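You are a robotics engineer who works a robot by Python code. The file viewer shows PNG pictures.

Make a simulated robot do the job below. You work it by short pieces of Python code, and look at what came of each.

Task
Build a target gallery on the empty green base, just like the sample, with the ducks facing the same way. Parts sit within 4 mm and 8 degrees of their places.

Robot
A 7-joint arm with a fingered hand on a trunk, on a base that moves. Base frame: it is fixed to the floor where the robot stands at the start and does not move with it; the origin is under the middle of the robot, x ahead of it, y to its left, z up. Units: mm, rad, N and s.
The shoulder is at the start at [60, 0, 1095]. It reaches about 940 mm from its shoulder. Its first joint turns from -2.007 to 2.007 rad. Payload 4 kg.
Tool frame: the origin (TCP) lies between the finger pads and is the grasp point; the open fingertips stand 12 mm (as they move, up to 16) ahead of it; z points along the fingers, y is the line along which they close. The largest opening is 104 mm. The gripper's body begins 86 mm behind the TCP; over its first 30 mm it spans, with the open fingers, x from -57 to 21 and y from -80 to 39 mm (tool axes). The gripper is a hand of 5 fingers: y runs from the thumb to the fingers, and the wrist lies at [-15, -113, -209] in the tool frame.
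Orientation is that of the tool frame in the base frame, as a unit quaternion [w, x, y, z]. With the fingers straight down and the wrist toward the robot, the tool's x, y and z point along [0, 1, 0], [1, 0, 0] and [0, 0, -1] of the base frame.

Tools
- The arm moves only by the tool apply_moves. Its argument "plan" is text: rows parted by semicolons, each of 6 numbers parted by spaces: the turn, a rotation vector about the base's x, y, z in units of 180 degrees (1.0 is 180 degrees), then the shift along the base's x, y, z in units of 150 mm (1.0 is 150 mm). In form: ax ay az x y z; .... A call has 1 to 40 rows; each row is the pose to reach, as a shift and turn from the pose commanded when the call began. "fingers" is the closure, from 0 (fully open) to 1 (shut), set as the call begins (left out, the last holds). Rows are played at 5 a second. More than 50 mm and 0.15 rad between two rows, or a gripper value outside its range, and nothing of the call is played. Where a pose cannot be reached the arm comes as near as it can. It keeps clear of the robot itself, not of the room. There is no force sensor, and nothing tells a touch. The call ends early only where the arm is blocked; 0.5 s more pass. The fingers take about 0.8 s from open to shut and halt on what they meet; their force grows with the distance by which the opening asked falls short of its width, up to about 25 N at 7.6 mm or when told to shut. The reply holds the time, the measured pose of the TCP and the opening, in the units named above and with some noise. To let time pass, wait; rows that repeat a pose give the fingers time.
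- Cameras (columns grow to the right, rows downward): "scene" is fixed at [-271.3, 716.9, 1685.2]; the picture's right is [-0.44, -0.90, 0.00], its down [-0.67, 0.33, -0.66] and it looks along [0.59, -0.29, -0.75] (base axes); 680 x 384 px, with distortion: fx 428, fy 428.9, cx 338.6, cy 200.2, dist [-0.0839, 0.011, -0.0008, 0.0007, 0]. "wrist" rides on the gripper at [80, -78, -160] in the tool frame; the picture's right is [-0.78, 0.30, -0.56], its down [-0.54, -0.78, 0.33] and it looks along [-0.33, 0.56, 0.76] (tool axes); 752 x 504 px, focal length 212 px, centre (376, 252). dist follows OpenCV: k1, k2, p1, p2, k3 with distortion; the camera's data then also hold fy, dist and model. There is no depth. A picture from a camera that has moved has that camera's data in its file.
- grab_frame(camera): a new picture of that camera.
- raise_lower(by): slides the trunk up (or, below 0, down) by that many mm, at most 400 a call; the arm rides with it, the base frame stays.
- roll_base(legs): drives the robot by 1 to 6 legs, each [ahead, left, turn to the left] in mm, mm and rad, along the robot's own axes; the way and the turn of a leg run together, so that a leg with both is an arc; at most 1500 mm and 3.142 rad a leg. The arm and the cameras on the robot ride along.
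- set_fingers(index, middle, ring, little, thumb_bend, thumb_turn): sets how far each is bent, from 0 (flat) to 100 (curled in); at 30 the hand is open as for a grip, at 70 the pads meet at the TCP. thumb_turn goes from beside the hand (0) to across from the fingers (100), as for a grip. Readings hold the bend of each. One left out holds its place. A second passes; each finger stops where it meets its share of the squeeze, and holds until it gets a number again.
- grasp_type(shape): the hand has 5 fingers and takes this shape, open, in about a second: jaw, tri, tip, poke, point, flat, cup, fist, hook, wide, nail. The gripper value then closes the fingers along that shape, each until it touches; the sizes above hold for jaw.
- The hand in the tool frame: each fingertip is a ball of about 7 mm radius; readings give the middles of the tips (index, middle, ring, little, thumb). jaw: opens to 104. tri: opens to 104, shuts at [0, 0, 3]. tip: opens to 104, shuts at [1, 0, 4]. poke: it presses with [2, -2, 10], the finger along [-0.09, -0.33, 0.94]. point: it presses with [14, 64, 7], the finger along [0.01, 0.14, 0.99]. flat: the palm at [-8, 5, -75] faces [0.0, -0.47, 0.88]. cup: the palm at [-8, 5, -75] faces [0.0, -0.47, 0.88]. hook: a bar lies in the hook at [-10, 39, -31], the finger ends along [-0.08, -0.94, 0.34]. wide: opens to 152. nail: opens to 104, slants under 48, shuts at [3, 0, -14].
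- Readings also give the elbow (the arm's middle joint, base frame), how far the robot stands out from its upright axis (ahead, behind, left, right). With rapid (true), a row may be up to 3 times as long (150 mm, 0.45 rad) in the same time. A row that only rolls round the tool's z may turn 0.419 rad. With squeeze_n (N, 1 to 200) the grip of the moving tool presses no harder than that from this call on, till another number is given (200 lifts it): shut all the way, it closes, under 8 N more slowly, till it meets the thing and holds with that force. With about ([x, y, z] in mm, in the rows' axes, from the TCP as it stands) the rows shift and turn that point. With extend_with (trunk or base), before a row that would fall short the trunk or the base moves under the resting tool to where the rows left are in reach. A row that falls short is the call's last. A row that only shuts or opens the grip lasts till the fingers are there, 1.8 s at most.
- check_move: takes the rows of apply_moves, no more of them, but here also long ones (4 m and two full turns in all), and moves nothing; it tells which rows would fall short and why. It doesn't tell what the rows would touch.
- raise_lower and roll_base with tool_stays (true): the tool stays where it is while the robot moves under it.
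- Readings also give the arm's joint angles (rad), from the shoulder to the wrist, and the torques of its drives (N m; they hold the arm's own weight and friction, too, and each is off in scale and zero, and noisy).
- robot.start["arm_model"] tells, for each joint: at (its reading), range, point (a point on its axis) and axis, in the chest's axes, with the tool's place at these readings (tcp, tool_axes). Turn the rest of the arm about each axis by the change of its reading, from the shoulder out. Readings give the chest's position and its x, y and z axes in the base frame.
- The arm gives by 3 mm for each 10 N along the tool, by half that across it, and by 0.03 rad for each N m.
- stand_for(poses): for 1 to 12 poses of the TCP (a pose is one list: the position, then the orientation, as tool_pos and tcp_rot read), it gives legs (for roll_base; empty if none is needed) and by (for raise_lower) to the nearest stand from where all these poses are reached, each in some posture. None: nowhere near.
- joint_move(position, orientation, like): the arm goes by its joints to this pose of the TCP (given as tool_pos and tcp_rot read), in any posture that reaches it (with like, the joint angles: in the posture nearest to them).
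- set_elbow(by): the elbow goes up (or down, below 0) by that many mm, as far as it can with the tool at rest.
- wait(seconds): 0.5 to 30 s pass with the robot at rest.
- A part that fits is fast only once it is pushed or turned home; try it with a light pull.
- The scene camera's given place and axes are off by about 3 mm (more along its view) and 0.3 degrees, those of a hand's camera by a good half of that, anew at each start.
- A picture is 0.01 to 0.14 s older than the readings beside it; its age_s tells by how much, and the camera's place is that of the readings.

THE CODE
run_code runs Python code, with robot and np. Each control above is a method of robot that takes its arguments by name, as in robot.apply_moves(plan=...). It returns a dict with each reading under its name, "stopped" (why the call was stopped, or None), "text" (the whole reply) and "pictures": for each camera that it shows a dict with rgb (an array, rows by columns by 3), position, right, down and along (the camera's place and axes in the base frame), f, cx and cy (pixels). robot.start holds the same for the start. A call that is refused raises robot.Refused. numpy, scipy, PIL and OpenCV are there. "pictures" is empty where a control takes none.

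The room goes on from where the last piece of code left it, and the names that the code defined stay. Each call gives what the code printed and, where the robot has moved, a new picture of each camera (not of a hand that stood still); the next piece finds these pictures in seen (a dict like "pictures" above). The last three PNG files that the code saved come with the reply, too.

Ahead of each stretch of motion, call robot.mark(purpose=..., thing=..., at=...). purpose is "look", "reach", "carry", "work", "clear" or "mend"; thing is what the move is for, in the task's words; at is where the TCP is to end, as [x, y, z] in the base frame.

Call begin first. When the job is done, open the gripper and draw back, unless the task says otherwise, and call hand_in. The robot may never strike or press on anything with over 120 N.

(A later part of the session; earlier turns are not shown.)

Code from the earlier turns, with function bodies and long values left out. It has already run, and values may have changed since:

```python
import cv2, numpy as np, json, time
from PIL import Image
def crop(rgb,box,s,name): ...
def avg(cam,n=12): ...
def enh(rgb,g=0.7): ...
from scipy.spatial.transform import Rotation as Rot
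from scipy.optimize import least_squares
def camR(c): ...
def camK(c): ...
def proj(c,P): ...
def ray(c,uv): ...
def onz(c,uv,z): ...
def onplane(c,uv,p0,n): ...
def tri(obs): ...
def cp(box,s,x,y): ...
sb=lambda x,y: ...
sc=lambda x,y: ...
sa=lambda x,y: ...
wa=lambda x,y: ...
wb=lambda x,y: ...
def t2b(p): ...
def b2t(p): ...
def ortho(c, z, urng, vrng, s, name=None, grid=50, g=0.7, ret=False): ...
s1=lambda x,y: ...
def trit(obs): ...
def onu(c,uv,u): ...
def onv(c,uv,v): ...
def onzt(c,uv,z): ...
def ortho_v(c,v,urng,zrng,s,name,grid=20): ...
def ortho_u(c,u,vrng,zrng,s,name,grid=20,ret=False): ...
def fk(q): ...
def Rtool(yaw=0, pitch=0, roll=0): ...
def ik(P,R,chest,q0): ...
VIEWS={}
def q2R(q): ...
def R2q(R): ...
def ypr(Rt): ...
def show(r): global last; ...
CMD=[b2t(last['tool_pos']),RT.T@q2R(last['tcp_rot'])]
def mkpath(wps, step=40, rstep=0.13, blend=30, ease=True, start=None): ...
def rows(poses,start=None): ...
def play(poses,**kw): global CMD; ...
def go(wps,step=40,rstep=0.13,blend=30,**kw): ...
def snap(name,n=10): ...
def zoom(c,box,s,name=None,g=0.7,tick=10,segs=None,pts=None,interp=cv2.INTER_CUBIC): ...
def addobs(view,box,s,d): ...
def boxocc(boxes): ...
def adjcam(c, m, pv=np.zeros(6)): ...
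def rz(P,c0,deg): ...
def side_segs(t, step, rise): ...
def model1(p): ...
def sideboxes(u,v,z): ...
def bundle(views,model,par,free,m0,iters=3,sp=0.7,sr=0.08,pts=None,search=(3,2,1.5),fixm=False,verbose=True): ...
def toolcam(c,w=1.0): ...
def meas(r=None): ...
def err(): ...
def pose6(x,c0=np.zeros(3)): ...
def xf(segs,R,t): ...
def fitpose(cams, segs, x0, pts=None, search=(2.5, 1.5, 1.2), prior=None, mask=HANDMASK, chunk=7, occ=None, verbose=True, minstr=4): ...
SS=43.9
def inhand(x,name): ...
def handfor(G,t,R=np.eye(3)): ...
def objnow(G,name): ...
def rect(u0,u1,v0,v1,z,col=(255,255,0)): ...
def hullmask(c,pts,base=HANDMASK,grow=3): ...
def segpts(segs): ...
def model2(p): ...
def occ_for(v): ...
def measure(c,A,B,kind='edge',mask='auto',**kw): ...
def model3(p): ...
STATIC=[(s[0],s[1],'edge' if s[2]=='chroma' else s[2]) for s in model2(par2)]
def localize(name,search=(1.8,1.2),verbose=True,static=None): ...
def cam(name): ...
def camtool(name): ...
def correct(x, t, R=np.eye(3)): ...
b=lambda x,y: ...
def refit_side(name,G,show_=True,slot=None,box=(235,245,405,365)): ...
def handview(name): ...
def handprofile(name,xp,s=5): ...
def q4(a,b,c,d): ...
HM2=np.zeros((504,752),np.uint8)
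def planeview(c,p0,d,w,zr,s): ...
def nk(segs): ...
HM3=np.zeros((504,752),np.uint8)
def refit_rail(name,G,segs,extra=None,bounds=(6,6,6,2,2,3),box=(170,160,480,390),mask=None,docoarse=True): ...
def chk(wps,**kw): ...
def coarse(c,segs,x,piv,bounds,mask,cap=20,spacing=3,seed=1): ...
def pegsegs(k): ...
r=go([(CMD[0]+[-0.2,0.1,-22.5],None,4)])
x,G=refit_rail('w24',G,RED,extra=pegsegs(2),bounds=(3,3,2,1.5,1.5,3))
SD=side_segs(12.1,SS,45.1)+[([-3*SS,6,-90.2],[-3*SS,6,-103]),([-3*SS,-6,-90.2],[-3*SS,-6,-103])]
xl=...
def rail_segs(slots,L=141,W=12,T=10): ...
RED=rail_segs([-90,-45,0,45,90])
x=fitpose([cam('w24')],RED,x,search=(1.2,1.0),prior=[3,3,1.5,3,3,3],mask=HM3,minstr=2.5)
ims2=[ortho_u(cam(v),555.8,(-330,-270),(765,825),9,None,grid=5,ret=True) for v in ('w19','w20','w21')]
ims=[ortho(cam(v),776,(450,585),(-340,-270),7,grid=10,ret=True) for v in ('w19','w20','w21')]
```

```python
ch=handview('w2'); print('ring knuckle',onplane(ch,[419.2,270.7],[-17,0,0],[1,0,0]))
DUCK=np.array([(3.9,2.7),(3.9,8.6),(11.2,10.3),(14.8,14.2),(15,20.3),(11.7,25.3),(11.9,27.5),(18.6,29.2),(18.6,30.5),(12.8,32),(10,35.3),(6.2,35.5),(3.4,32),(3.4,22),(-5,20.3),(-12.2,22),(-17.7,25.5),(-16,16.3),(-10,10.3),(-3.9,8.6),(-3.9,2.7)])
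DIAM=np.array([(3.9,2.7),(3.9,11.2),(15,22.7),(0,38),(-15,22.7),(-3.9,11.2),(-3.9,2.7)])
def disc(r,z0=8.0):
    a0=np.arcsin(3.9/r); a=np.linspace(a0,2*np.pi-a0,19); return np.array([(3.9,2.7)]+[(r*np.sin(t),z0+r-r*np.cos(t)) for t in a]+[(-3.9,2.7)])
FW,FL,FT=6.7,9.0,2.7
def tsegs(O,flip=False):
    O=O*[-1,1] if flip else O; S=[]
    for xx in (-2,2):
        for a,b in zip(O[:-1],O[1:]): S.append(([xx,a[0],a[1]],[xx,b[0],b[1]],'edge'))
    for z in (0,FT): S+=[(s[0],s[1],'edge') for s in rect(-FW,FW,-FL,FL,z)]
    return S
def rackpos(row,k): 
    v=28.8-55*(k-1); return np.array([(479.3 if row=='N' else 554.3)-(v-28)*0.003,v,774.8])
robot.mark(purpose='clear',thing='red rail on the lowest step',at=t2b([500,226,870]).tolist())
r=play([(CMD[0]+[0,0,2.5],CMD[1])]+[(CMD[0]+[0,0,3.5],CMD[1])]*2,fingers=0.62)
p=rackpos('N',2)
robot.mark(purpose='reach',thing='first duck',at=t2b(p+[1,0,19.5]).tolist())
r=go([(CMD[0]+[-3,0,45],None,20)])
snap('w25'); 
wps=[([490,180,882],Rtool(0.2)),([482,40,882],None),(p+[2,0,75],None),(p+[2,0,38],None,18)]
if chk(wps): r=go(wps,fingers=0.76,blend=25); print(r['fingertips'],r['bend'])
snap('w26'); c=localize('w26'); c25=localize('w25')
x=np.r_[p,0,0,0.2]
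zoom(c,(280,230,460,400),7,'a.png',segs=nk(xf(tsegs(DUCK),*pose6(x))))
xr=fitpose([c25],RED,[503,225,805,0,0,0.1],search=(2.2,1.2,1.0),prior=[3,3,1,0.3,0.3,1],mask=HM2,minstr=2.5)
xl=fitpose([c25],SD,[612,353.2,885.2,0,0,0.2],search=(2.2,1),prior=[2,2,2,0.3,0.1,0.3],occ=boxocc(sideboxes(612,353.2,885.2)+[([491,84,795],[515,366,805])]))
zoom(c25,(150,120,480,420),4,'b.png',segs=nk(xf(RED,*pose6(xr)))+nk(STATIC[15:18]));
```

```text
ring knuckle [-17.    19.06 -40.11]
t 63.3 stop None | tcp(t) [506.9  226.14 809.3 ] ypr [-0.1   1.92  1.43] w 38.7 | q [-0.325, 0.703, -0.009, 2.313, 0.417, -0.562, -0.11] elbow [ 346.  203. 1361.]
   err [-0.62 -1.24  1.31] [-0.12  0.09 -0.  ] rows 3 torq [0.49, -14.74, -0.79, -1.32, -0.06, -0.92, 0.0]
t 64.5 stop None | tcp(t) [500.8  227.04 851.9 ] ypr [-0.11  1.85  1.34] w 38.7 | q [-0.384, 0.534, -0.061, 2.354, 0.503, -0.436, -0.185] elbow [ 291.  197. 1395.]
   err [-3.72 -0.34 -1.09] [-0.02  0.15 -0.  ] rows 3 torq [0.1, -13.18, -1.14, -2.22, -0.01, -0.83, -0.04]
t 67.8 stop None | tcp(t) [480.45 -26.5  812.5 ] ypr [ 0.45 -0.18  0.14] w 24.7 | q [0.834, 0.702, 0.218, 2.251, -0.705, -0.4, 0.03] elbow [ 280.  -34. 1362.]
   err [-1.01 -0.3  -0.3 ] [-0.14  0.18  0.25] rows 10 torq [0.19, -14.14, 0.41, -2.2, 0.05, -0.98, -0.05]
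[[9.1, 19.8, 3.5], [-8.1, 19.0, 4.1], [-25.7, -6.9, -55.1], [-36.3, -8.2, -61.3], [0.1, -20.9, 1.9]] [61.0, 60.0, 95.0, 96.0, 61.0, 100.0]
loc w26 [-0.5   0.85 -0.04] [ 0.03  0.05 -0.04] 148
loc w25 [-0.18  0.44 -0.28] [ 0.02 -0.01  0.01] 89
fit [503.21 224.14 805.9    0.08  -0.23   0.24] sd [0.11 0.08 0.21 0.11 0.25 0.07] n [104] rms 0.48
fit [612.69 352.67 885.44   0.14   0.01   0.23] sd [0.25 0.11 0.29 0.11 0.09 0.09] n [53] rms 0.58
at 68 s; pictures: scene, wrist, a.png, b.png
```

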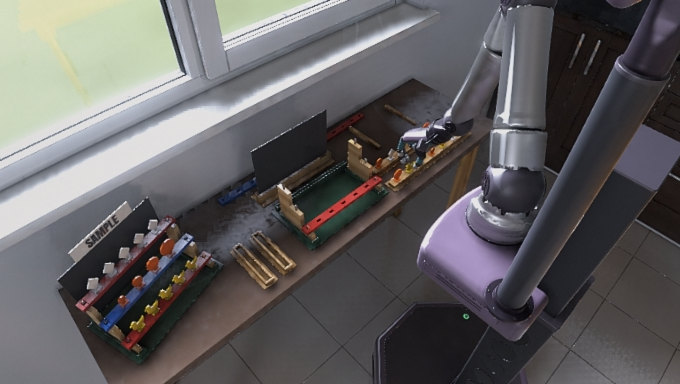

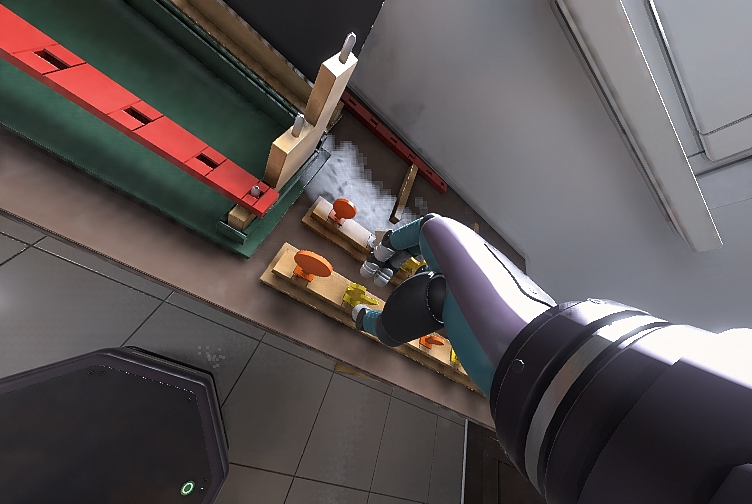

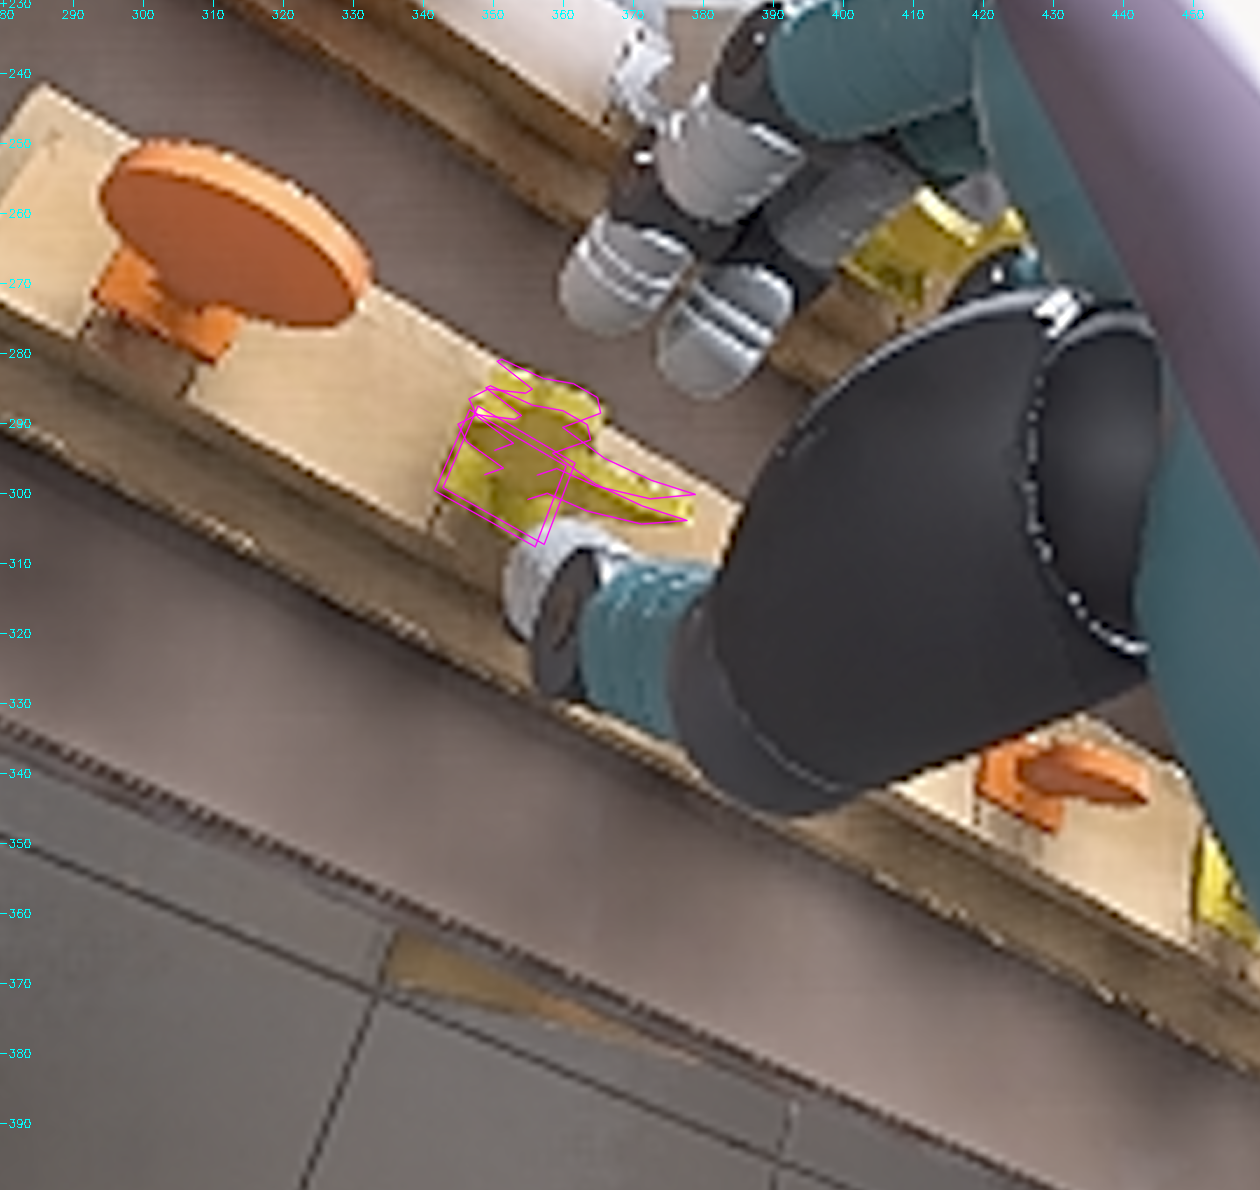

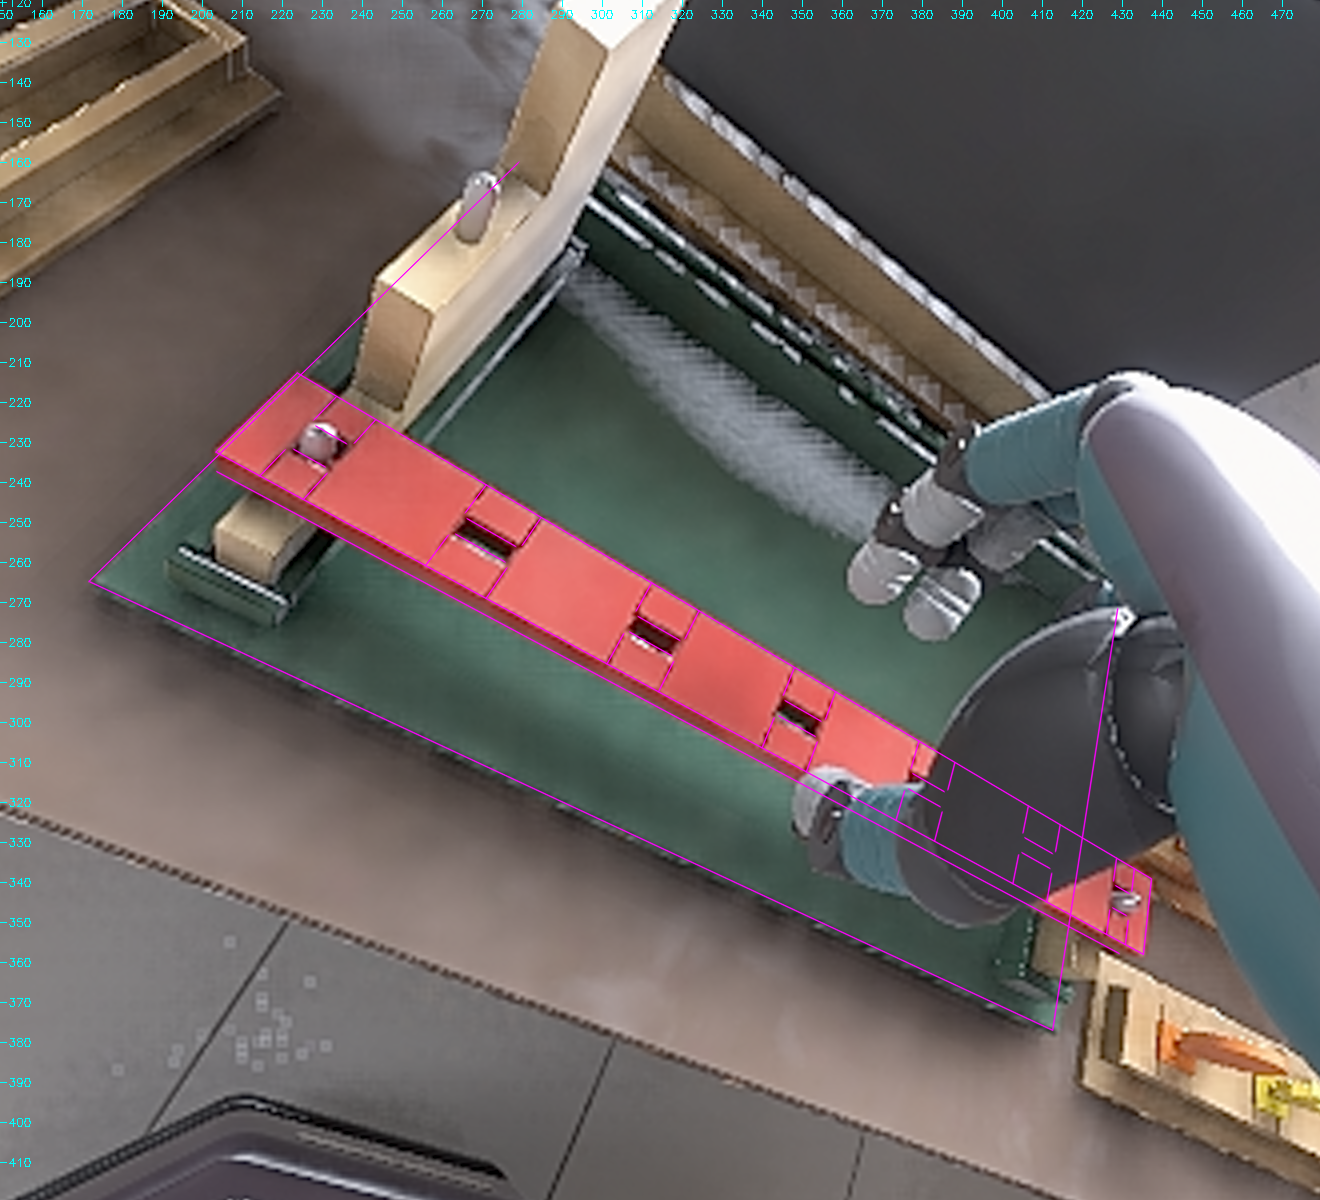

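```python
from matplotlib.path import Path as MPath
def target_occ(O,x):
    R,t=pose6(x); poly=MPath(O)
    def inside(Q):
        a=(np.abs(Q[:,0])<1.85)&poly.contains_points(Q[:,1:],radius=0)
        b=(np.abs(Q[:,0])<FW-.15)&(np.abs(Q[:,1])<FL-.15)&(Q[:,2]>.15)&(Q[:,2]<FT-.15); return a|b
    def f(c,P):
        o=R.T@(b2t(c['position'])-t); p=R.T@(P-t); d=(o-p)/np.linalg.norm(o-p)
        return inside(p+np.arange(0.9,50,0.4)[:,None]*d).sum()>=2
    return f
def visible_segs(c,O,x,flip=False):
    O=O*[-1,1] if flip else O; oc=target_occ(O,x); R,t=pose6(x); out=[]
    for a,b,k in tsegs(O):
        a=np.array(a,float);b=np.array(b,float); n=max(1,int(np.linalg.norm(b-a)/4.5))
        for i in range(n):
            p=a+(b-a)*i/n; q=a+(b-a)*(i+1)/n
            if not oc(c,R@(p+q)/2+t) and not oc(c,R@(0.8*p+0.2*q)+t) and not oc(c,R@(0.2*p+0.8*q)+t): out.append((p,q,k))
    return out
xr2=fitpose([c],RED,xr,search=(2,1.2,1.0),prior=[3,3,1,0.1,0.3,0.3],minstr=2.5)
xs=fitpose([c],SD,[612.5,97.5,885.2,0,0,0.2],search=(2.2,1),prior=[2,2,2,0.3,0.1,0.3],occ=boxocc(sideboxes(612.5,97.5,885.2)+[([491,84,795],[515,366,805])]))
r=go([(CMD[0]+[0,-0.3,-18.3],None,8)])
r=play([(CMD[0],CMD[1])],fingers=1.0,squeeze_n=6); print(r['fingertips'],r['bend'])
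snap('w27'); c=localize('w27')
zoom(c,(325,255,415,335),14,'a.png',segs=nk(xf(visible_segs(c,DUCK,x),*pose6(x))),tick=5); zoom(c,(325,255,415,335),14,'b.png',tick=5);
```

```text
Traceback (most recent call last):
  File "code49", line 2, in <module>
    from matplotlib.path import Path as MPath
ModuleNotFoundError: No module named 'matplotlib'
at 68 s; pictures: none, as the robot has not moved
```

```python
def inpoly(O,Q):
    x,y=Q[:,0:1],Q[:,1:2]; a=O;b=np.roll(O,-1,0)
    cr=((a[:,1]>y)!=(b[:,1]>y))&(x<(b[:,0]-a[:,0])*(y-a[:,1])/(b[:,1]-a[:,1]+1e-12)+a[:,0]); return cr.sum(1)%2==1
def target_occ(O,x):
    R,t=pose6(x)
    def inside(Q):
        a=(np.abs(Q[:,0])<1.85)&inpoly(O,Q[:,1:])
        b=(np.abs(Q[:,0])<FW-.15)&(np.abs(Q[:,1])<FL-.15)&(Q[:,2]>.15)&(Q[:,2]<FT-.15); return a|b
    def f(c,P):
        o=R.T@(b2t(c['position'])-t); p=R.T@(P-t); d=(o-p)/np.linalg.norm(o-p)
        return inside(p+np.arange(0.9,50,0.4)[:,None]*d).sum()>=2
    return f
def visible_segs(c,O,x):
    oc=target_occ(O,x); R,t=pose6(x); out=[]
    for a,b,k in tsegs(O):
        a=np.array(a,float);b=np.array(b,float); n=max(1,int(np.linalg.norm(b-a)/4.5))
        for i in range(n):
            p=a+(b-a)*i/n; q=a+(b-a)*(i+1)/n
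            if not oc(c,R@(p+q)/2+t) and not oc(c,R@(0.8*p+0.2*q)+t) and not oc(c,R@(0.2*p+0.8*q)+t): out.append((p,q,k))
    return out
xr2=fitpose([c],RED,xr,search=(2,1.2,1.0),prior=[3,3,1,0.1,0.3,0.3],minstr=2.5)
xs=fitpose([c],SD,[612.5,97.5,885.2,0,0,0.2],search=(2.2,1),prior=[2,2,2,0.3,0.1,0.3],occ=boxocc(sideboxes(612.5,97.5,885.2)+[([491,84,795],[515,366,805])]))
r=go([(CMD[0]+[0,-0.3,-18.3],None,8)])
r=play([(CMD[0],CMD[1])],fingers=1.0,squeeze_n=6); print(r['fingertips'],r['bend'])
snap('w27'); c=localize('w27')
zoom(c,(325,255,415,335),14,'a.png',segs=nk(xf(visible_segs(c,DUCK,x),*pose6(x))),tick=5); zoom(c,(325,255,415,335),14,'b.png',tick=5);
```

```text
fit [503.18 224.81 805.63   0.03  -0.57   0.17] sd [0.09 0.13 0.15 0.08 0.17 0.05] n [169] rms 0.52
fit [613.44  97.46 885.2    0.2    0.02   0.16] sd [0.24 0.09 0.19 0.09 0.09 0.08] n [65] rms 0.42
t 68.8 stop None | tcp(t) [480.04 -26.79 797.2 ] ypr [ 0.45 -0.18  0.14] w 24.7 | q [0.803, 0.757, 0.183, 2.238, -0.67, -0.445, -0.01] elbow [ 297.  -42. 1350.]
   err [-1.42 -0.29  2.7 ] [-0.14  0.18  0.25] rows 3 torq [0.08, -14.67, 0.32, -1.75, 0.05, -0.97, -0.04]
t 70.5 stop None | tcp(t) [480.55 -25.8  795.6 ] ypr [ 0.45 -0.18  0.14] w 0.3 | q [0.799, 0.761, 0.18, 2.238, -0.665, -0.449, -0.012] elbow [ 296.  -42. 1347.]
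   err [-0.91  0.7   1.1 ] [-0.14  0.18  0.25] rows 1 torq [0.44, -14.4, 0.39, -1.39, -0.03, -0.86, -0.03]
[[9.8, 8.0, 3.9], [-8.9, 6.6, 4.6], [-23.6, -7.4, -58.1], [-36.3, -8.0, -63.5], [0.5, -8.3, 3.1]] [68.0, 70.0, 97.0, 98.0, 69.0, 100.0]
loc w27 [-0.4   0.59 -0.23] [ 0.01  0.05 -0.04] 145
at 70 s; pictures: scene, wrist, a.png, b.png
```

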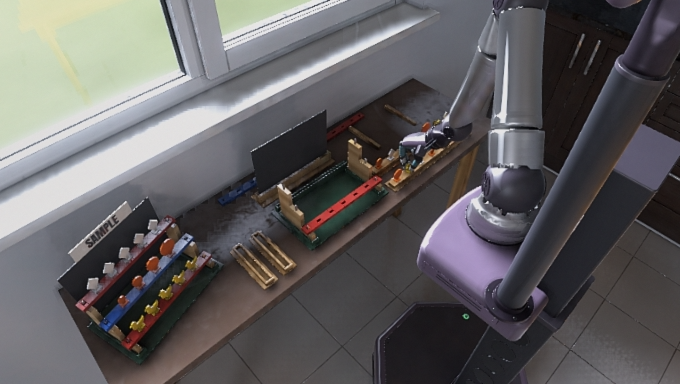

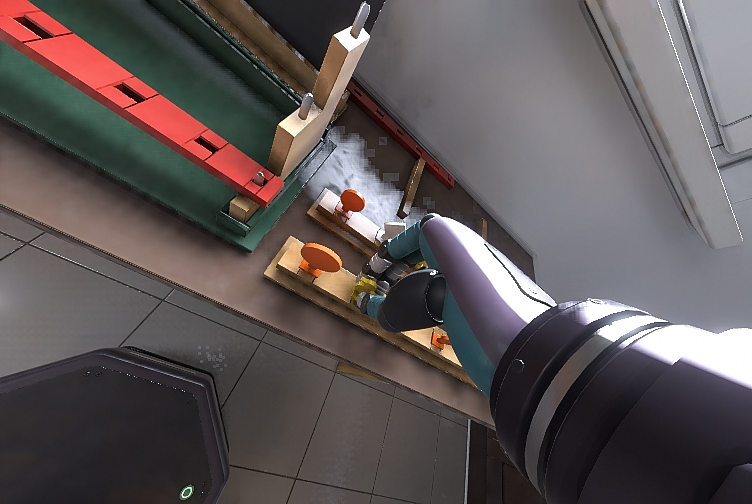

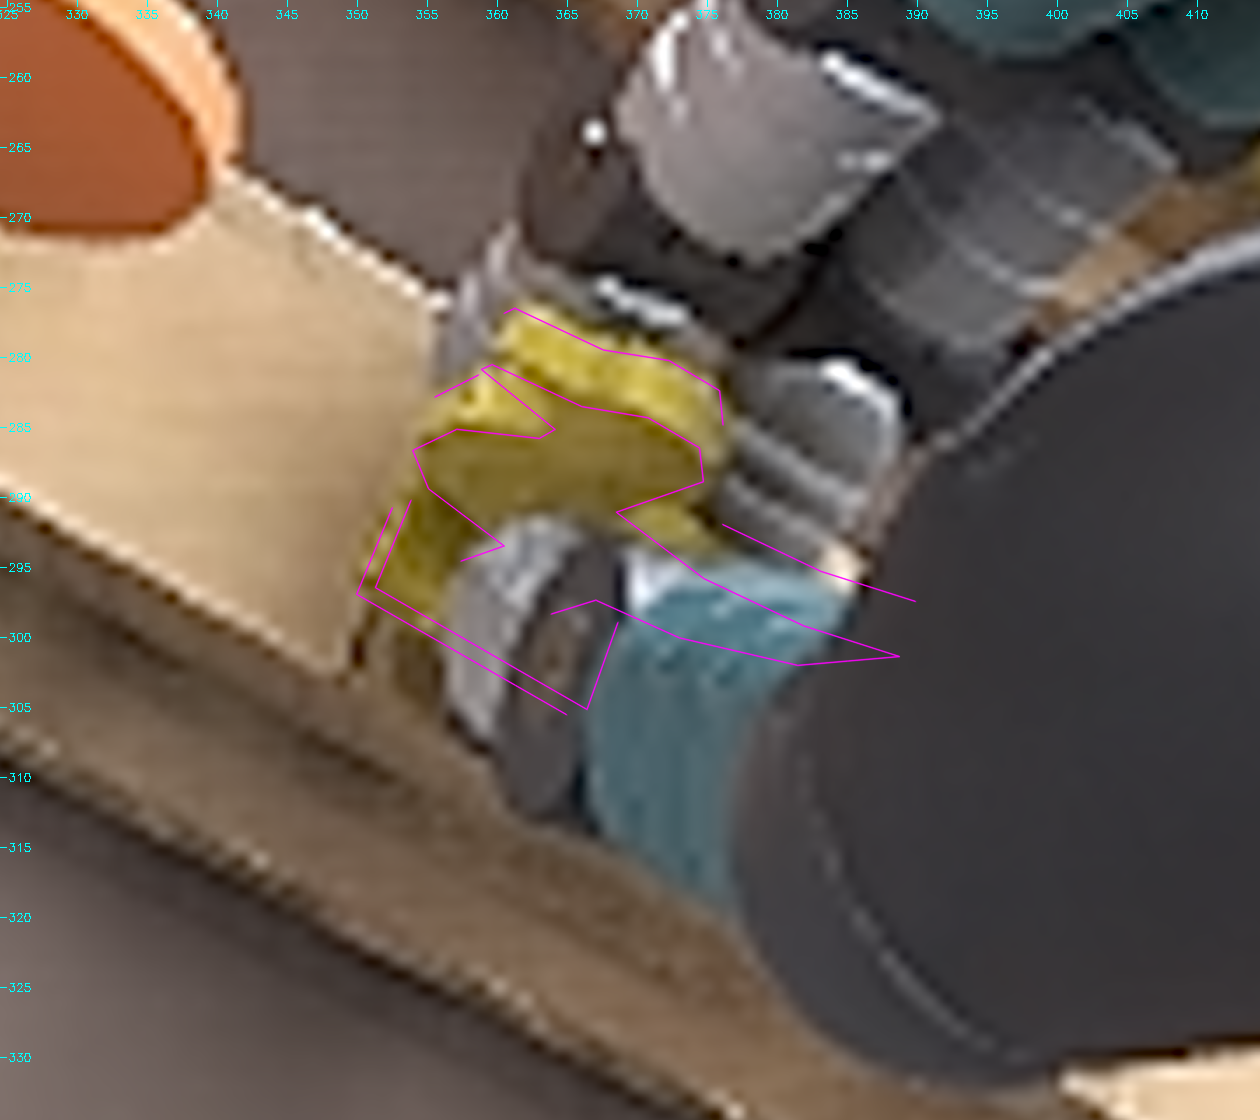

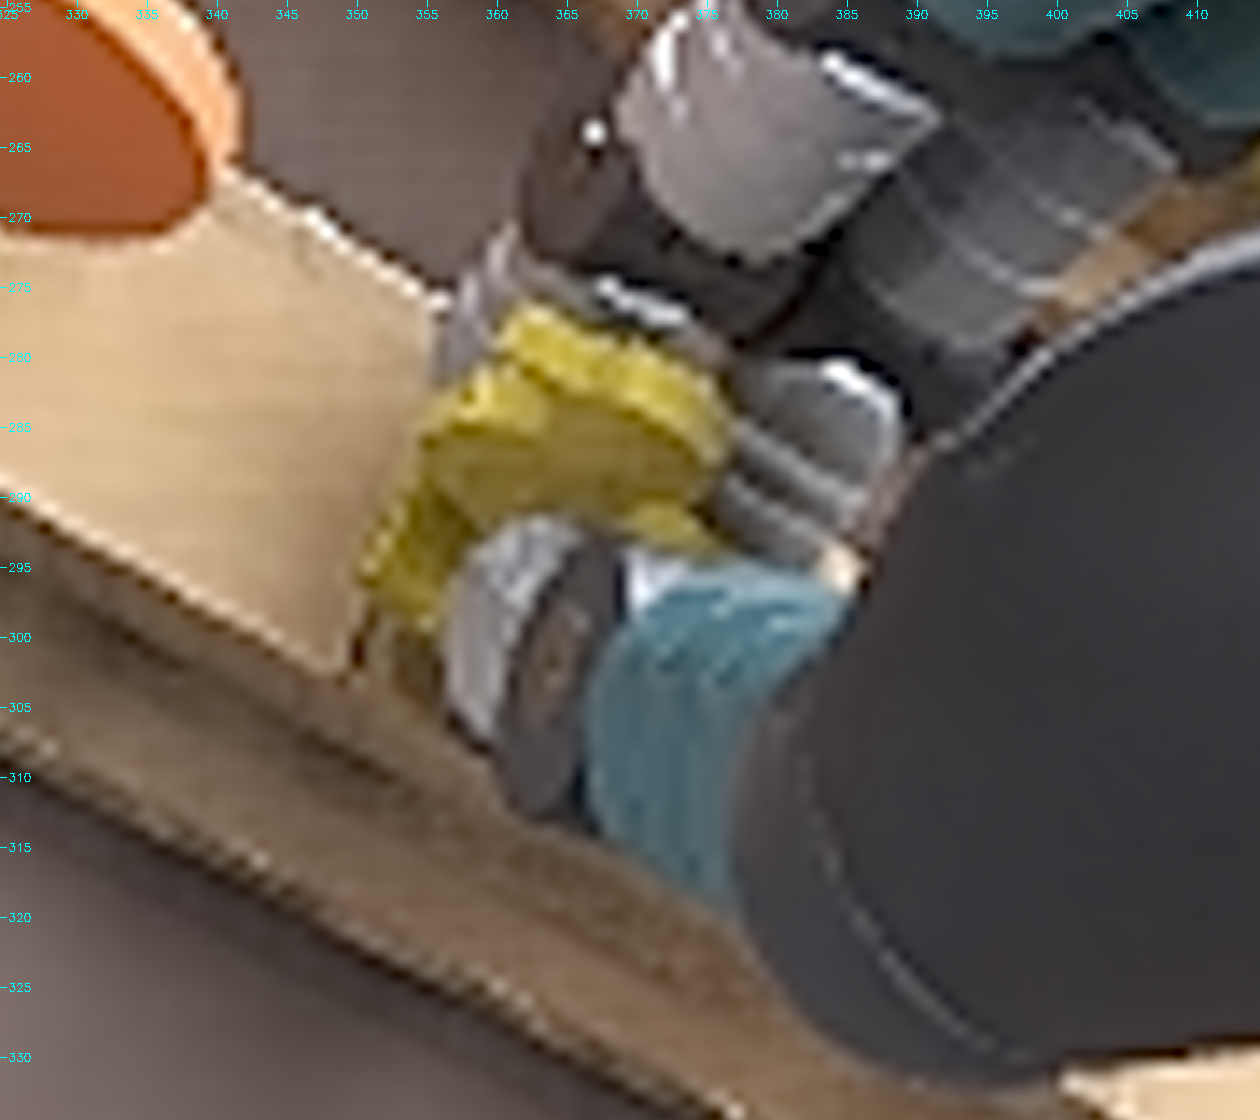

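```python
THUMB=np.zeros((504,752),np.uint8)
cv2.fillPoly(THUMB,[np.array([(355,299),(357,293),(362,290),(367,291),(371,293),(377,293),(384,294),(387,287),(399,278),(415,270),(470,270),(470,345),(395,335),(356,312)],np.int32)],1)
def fit_target(name,O,G,prior=(1.0,1.0,0.8,4,4,4),docoarse=True,bounds=(8,8,8,1.5,1.5,1.5),piv_z=16,draw=True,extra=None,mask=None):
    mask=THUMB if mask is None else mask
    c=cam(name); x0=objnow(G,name); x=x0.copy(); R0,t0=pose6(x0); off=np.array([0,0,piv_z]); piv=R0@off+t0
    if docoarse: x=coarse(c,visible_segs(c,O,x),x,piv,bounds,mask,cap=25,spacing=1.0)
    for sr in (1.3,1.0):
        S=visible_segs(c,O,x); R,t=pose6(x); L=[]
        for i,s in enumerate(S): L+=[(i,)+m for m in measure(c,R@s[0]+t,R@s[1]+t,'edge',search=sr,chunk=3,mask=mask,minstr=6,trim=0.3)]
        i,tt,q,n=[np.array([l[k] for l in L]) for k in range(4)]; A=np.array([s[0] for s in S]);B=np.array([s[1] for s in S]); Pm=A[i]+tt[:,None]*(B[i]-A[i])
        def mk(d): D=Rot.from_rotvec(np.radians(d[3:])).as_matrix(); return D@R0,piv+D@(t0-piv)+d[:3]
        def f(d):
            R,t=mk(d); e=((proj(c,t2b(Pm@R.T+t))-q)*n).sum(1)/0.4; return np.r_[np.sign(e)*np.sqrt(2*np.log1p(e*e/2)),d/np.array(prior)]
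        D0=R@R0.T; s=least_squares(f,np.r_[t-piv-D0@(t0-piv),np.degrees(Rot.from_matrix(D0).as_rotvec())]); R,t=mk(s.x); x=np.r_[t,np.degrees(Rot.from_matrix(R).as_rotvec())]
    print('target',x,'change',s.x,'sd',np.sqrt(np.diag(np.linalg.inv(s.jac.T@s.jac))),'n',len(i),'tab tip',R@[0,0,-9]+t)
    if draw:
        box=(335,258,405,322); a=zoom(c,box,12,segs=nk(xf(visible_segs(c,O,x),R,t))+(extra or []),tick=5); b=zoom(c,box,12,tick=5); Image.fromarray(np.hstack([a,b])).save('a.png')
    return x,inhand(x,name)
G=inhand(x,'w27'); xg,Gg=fit_target('w27',DUCK,G,docoarse=False,draw=False)
RAIL1=np.array([503.2,224.6,805.5]); 
def slotpos(rail,s): return rail+[-s*0.0035,s,0]
robot.mark(purpose='carry',thing='first duck to the leftmost slot of the lowest rail',at=t2b(slotpos(RAIL1,90)+[1,0,20]).tolist())
r=go([(CMD[0]+[0,0,14],None,5),(CMD[0]+[0,0,30],None,12)]); print(r['fingertips'],r['bend'])
snap('w28'); c=localize('w28'); x,G=fit_target('w28',DUCK,G)
zoom(avg('scene'),(380,125,450,195),14,'b.png');
```

```text
target [479.46 -26.2  774.8    0.    -0.     0.2 ] change [ 0.  0.  0. -0.  0. -0.] sd [0.49 0.36 0.72 1.33 0.88 2.16] n 20 tab tip [479.46 -26.2  765.8 ]
t 72.2 stop None | tcp(t) [480.15 -25.05 822.9 ] ypr [ 0.29 -0.18  0.14] w 0.3 | q [0.859, 0.667, 0.246, 2.258, -0.733, -0.368, 0.061] elbow [ 271.  -31. 1370.]
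   err [-1.31  1.45 -1.6 ] [-0.14  0.18  0.09] rows 6 torq [0.95, -14.74, 0.94, -1.83, -0.11, -0.83, 0.04]
[[7.4, 7.9, 3.9], [-8.9, 5.3, 5.7], [-25.4, -5.7, -64.4], [-36.8, -5.9, -71.0], [-0.3, -8.3, 3.2]] [70.0, 70.0, 100.0, 100.0, 70.0, 100.0]
loc w28 [-0.06 -0.14 -0.07] [-0.02  0.05  0.05] 151
target [479.31 -25.23 802.49   4.19   2.7    1.65] change [ 0.29 -0.06  0.12  4.22  2.7   1.51] sd [0.38 0.33 0.72 0.94 0.78 1.05] n 25 tab tip [478.88 -24.58 793.52]
at 72 s; pictures: scene, wrist, a.png, b.png
```

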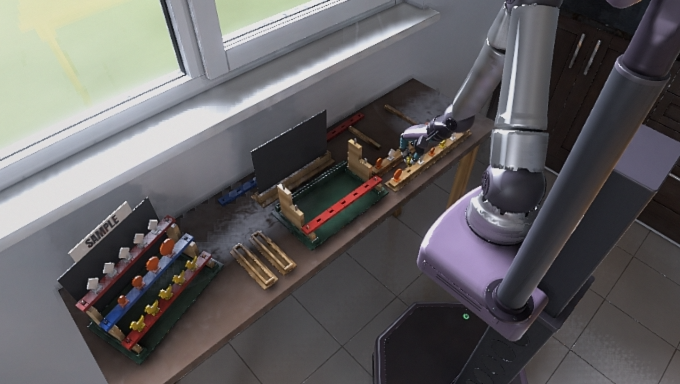

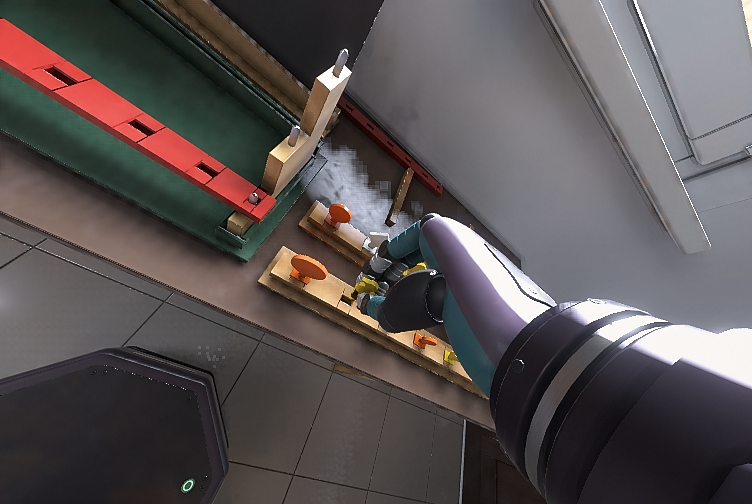

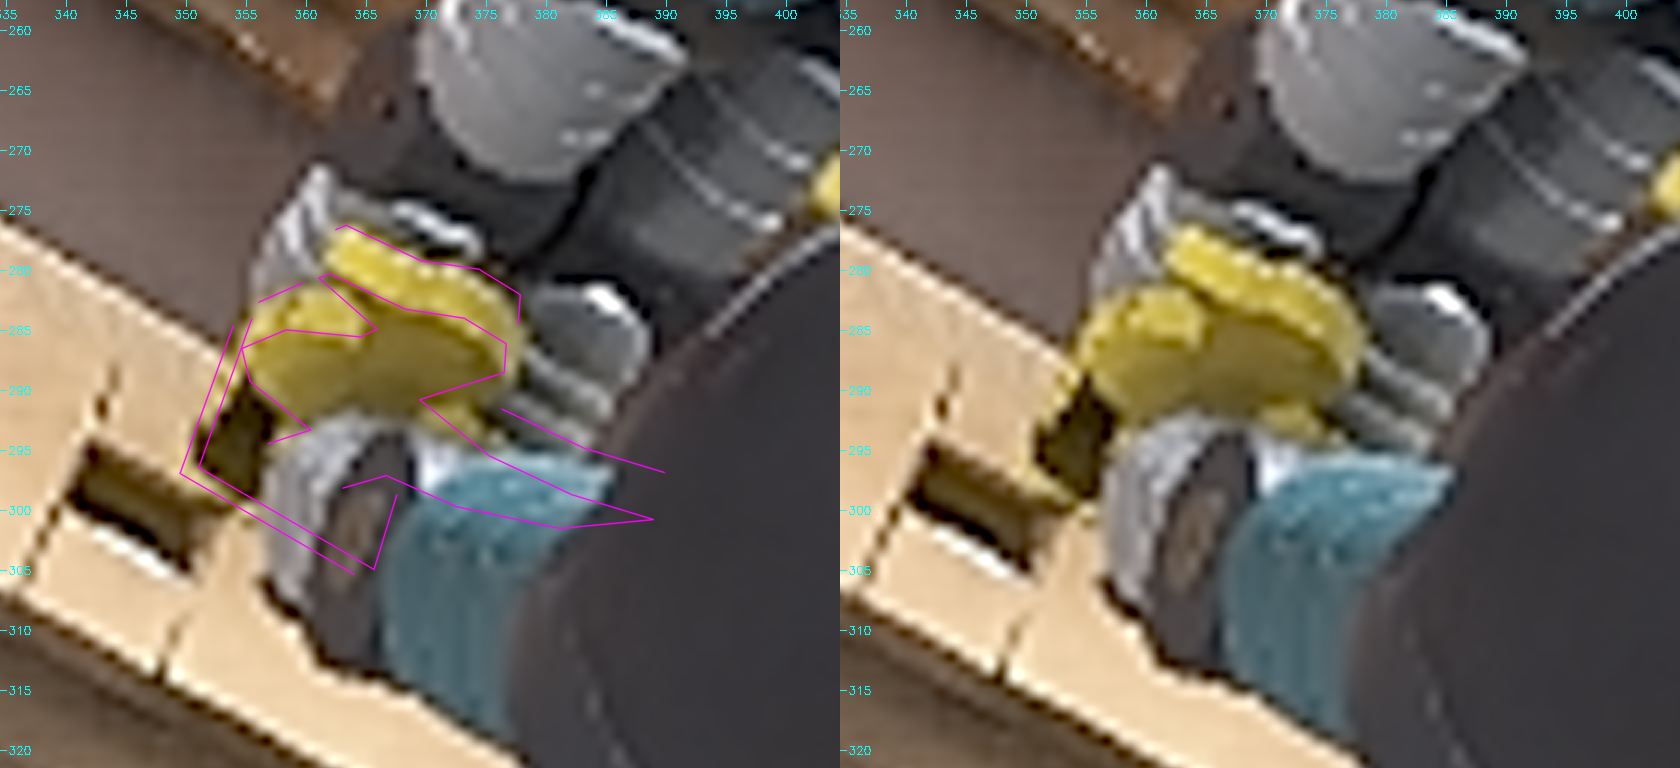

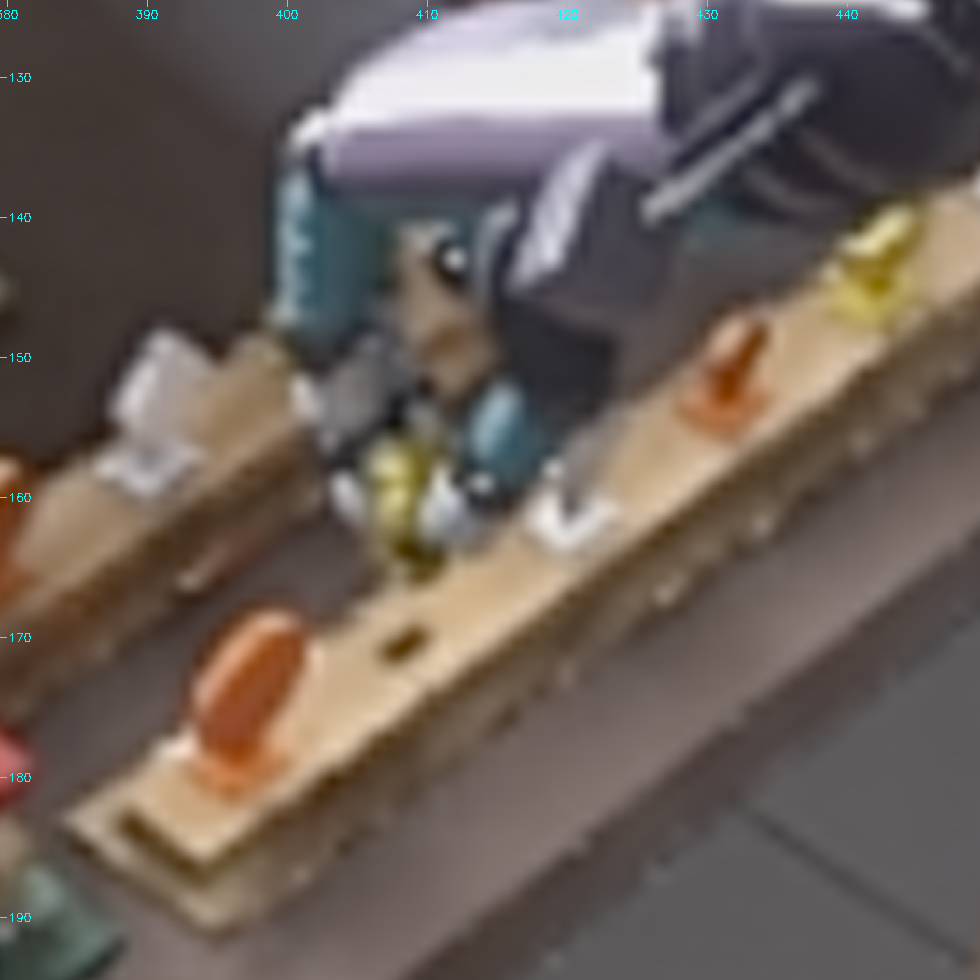

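```python
import functools, scipy.optimize as _so
def least_squares(f,x0,**kw):
    x0=np.asarray(x0,float)
    if 'bounds' not in kw and np.linalg.norm(x0)<1e-3: x0=x0+0.05
    return _so.least_squares(f,x0,**kw)
RB=Rot.from_euler('z',0.2,degrees=True).as_matrix()
EXTRA_OCC=sideboxes(613,97.5,885)+sideboxes(612.5,353,885)+[([491,84,795],[515,366,805.2])]
q=slotpos(RAIL1,90)
wps=[handfor(G,[486,5,858],RB),handfor(G,[493,200,858],RB),handfor(G,q+[1,0,50],RB),handfor(G,q+[1,0,14],RB)+(14,)]
if chk(wps): r=go(wps,blend=25); print(r['fingertips'],r['bend'])
snap('w29'); c=localize('w29')
TM=np.maximum(HM3,0); cv2.circle(TM,(364,288),17,1,-1)
xr=fitpose([c],RED,np.r_[RAIL1,0,0,0.2],search=(2,1.2,1.0),prior=[2,2,1,0.1,0.3,0.2],minstr=2.5,mask=TM)
x,G=fit_target('w29',DUCK,G,extra=[s[:2]+((0,255,255),) for s in xf(RED,*pose6(xr))])
zoom(c,(250,180,480,400),5,'b.png',segs=nk(xf(RED,*pose6(xr))));
```

```text
t 76.2 stop None | tcp(t) [501.36 317.13 840.6 ] ypr [-0.99  2.59  4.37] w 0.3 | q [-0.695, 0.628, -0.065, 2.204, 1.115, -0.476, -0.529] elbow [ 283.  261. 1380.]
   err [-2.38  1.02  0.73] [-0.04 -0.09  0.04] rows 13 torq [0.98, -14.18, -0.91, -2.55, -0.24, -0.95, 0.02]
[[7.4, 7.9, 3.9], [-8.9, 5.3, 5.7], [-25.4, -5.7, -64.4], [-36.8, -5.9, -71.0], [-1.4, -8.3, 2.7]] [70.0, 70.0, 100.0, 100.0, 70.0, 100.0]
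loc w29 [ 0.37 -0.45  0.01] [ 0.01 -0.    0.06] 83
fit [503.12 224.88 806.42   0.    -0.16   0.16] sd [0.16 0.21 0.34 0.09 0.27 0.06] n [55] rms 0.49
target [500.96 314.69 819.82  -7.03   5.45  -5.77] change [ 0.68  1.3  -0.27 -7.02  5.51 -6.06] sd [0.4  0.39 0.68 0.73 0.9  1.11] n 28 tab tip [500.05 313.64 810.93]
at 76 s; pictures: scene, wrist, a.png, b.png
```

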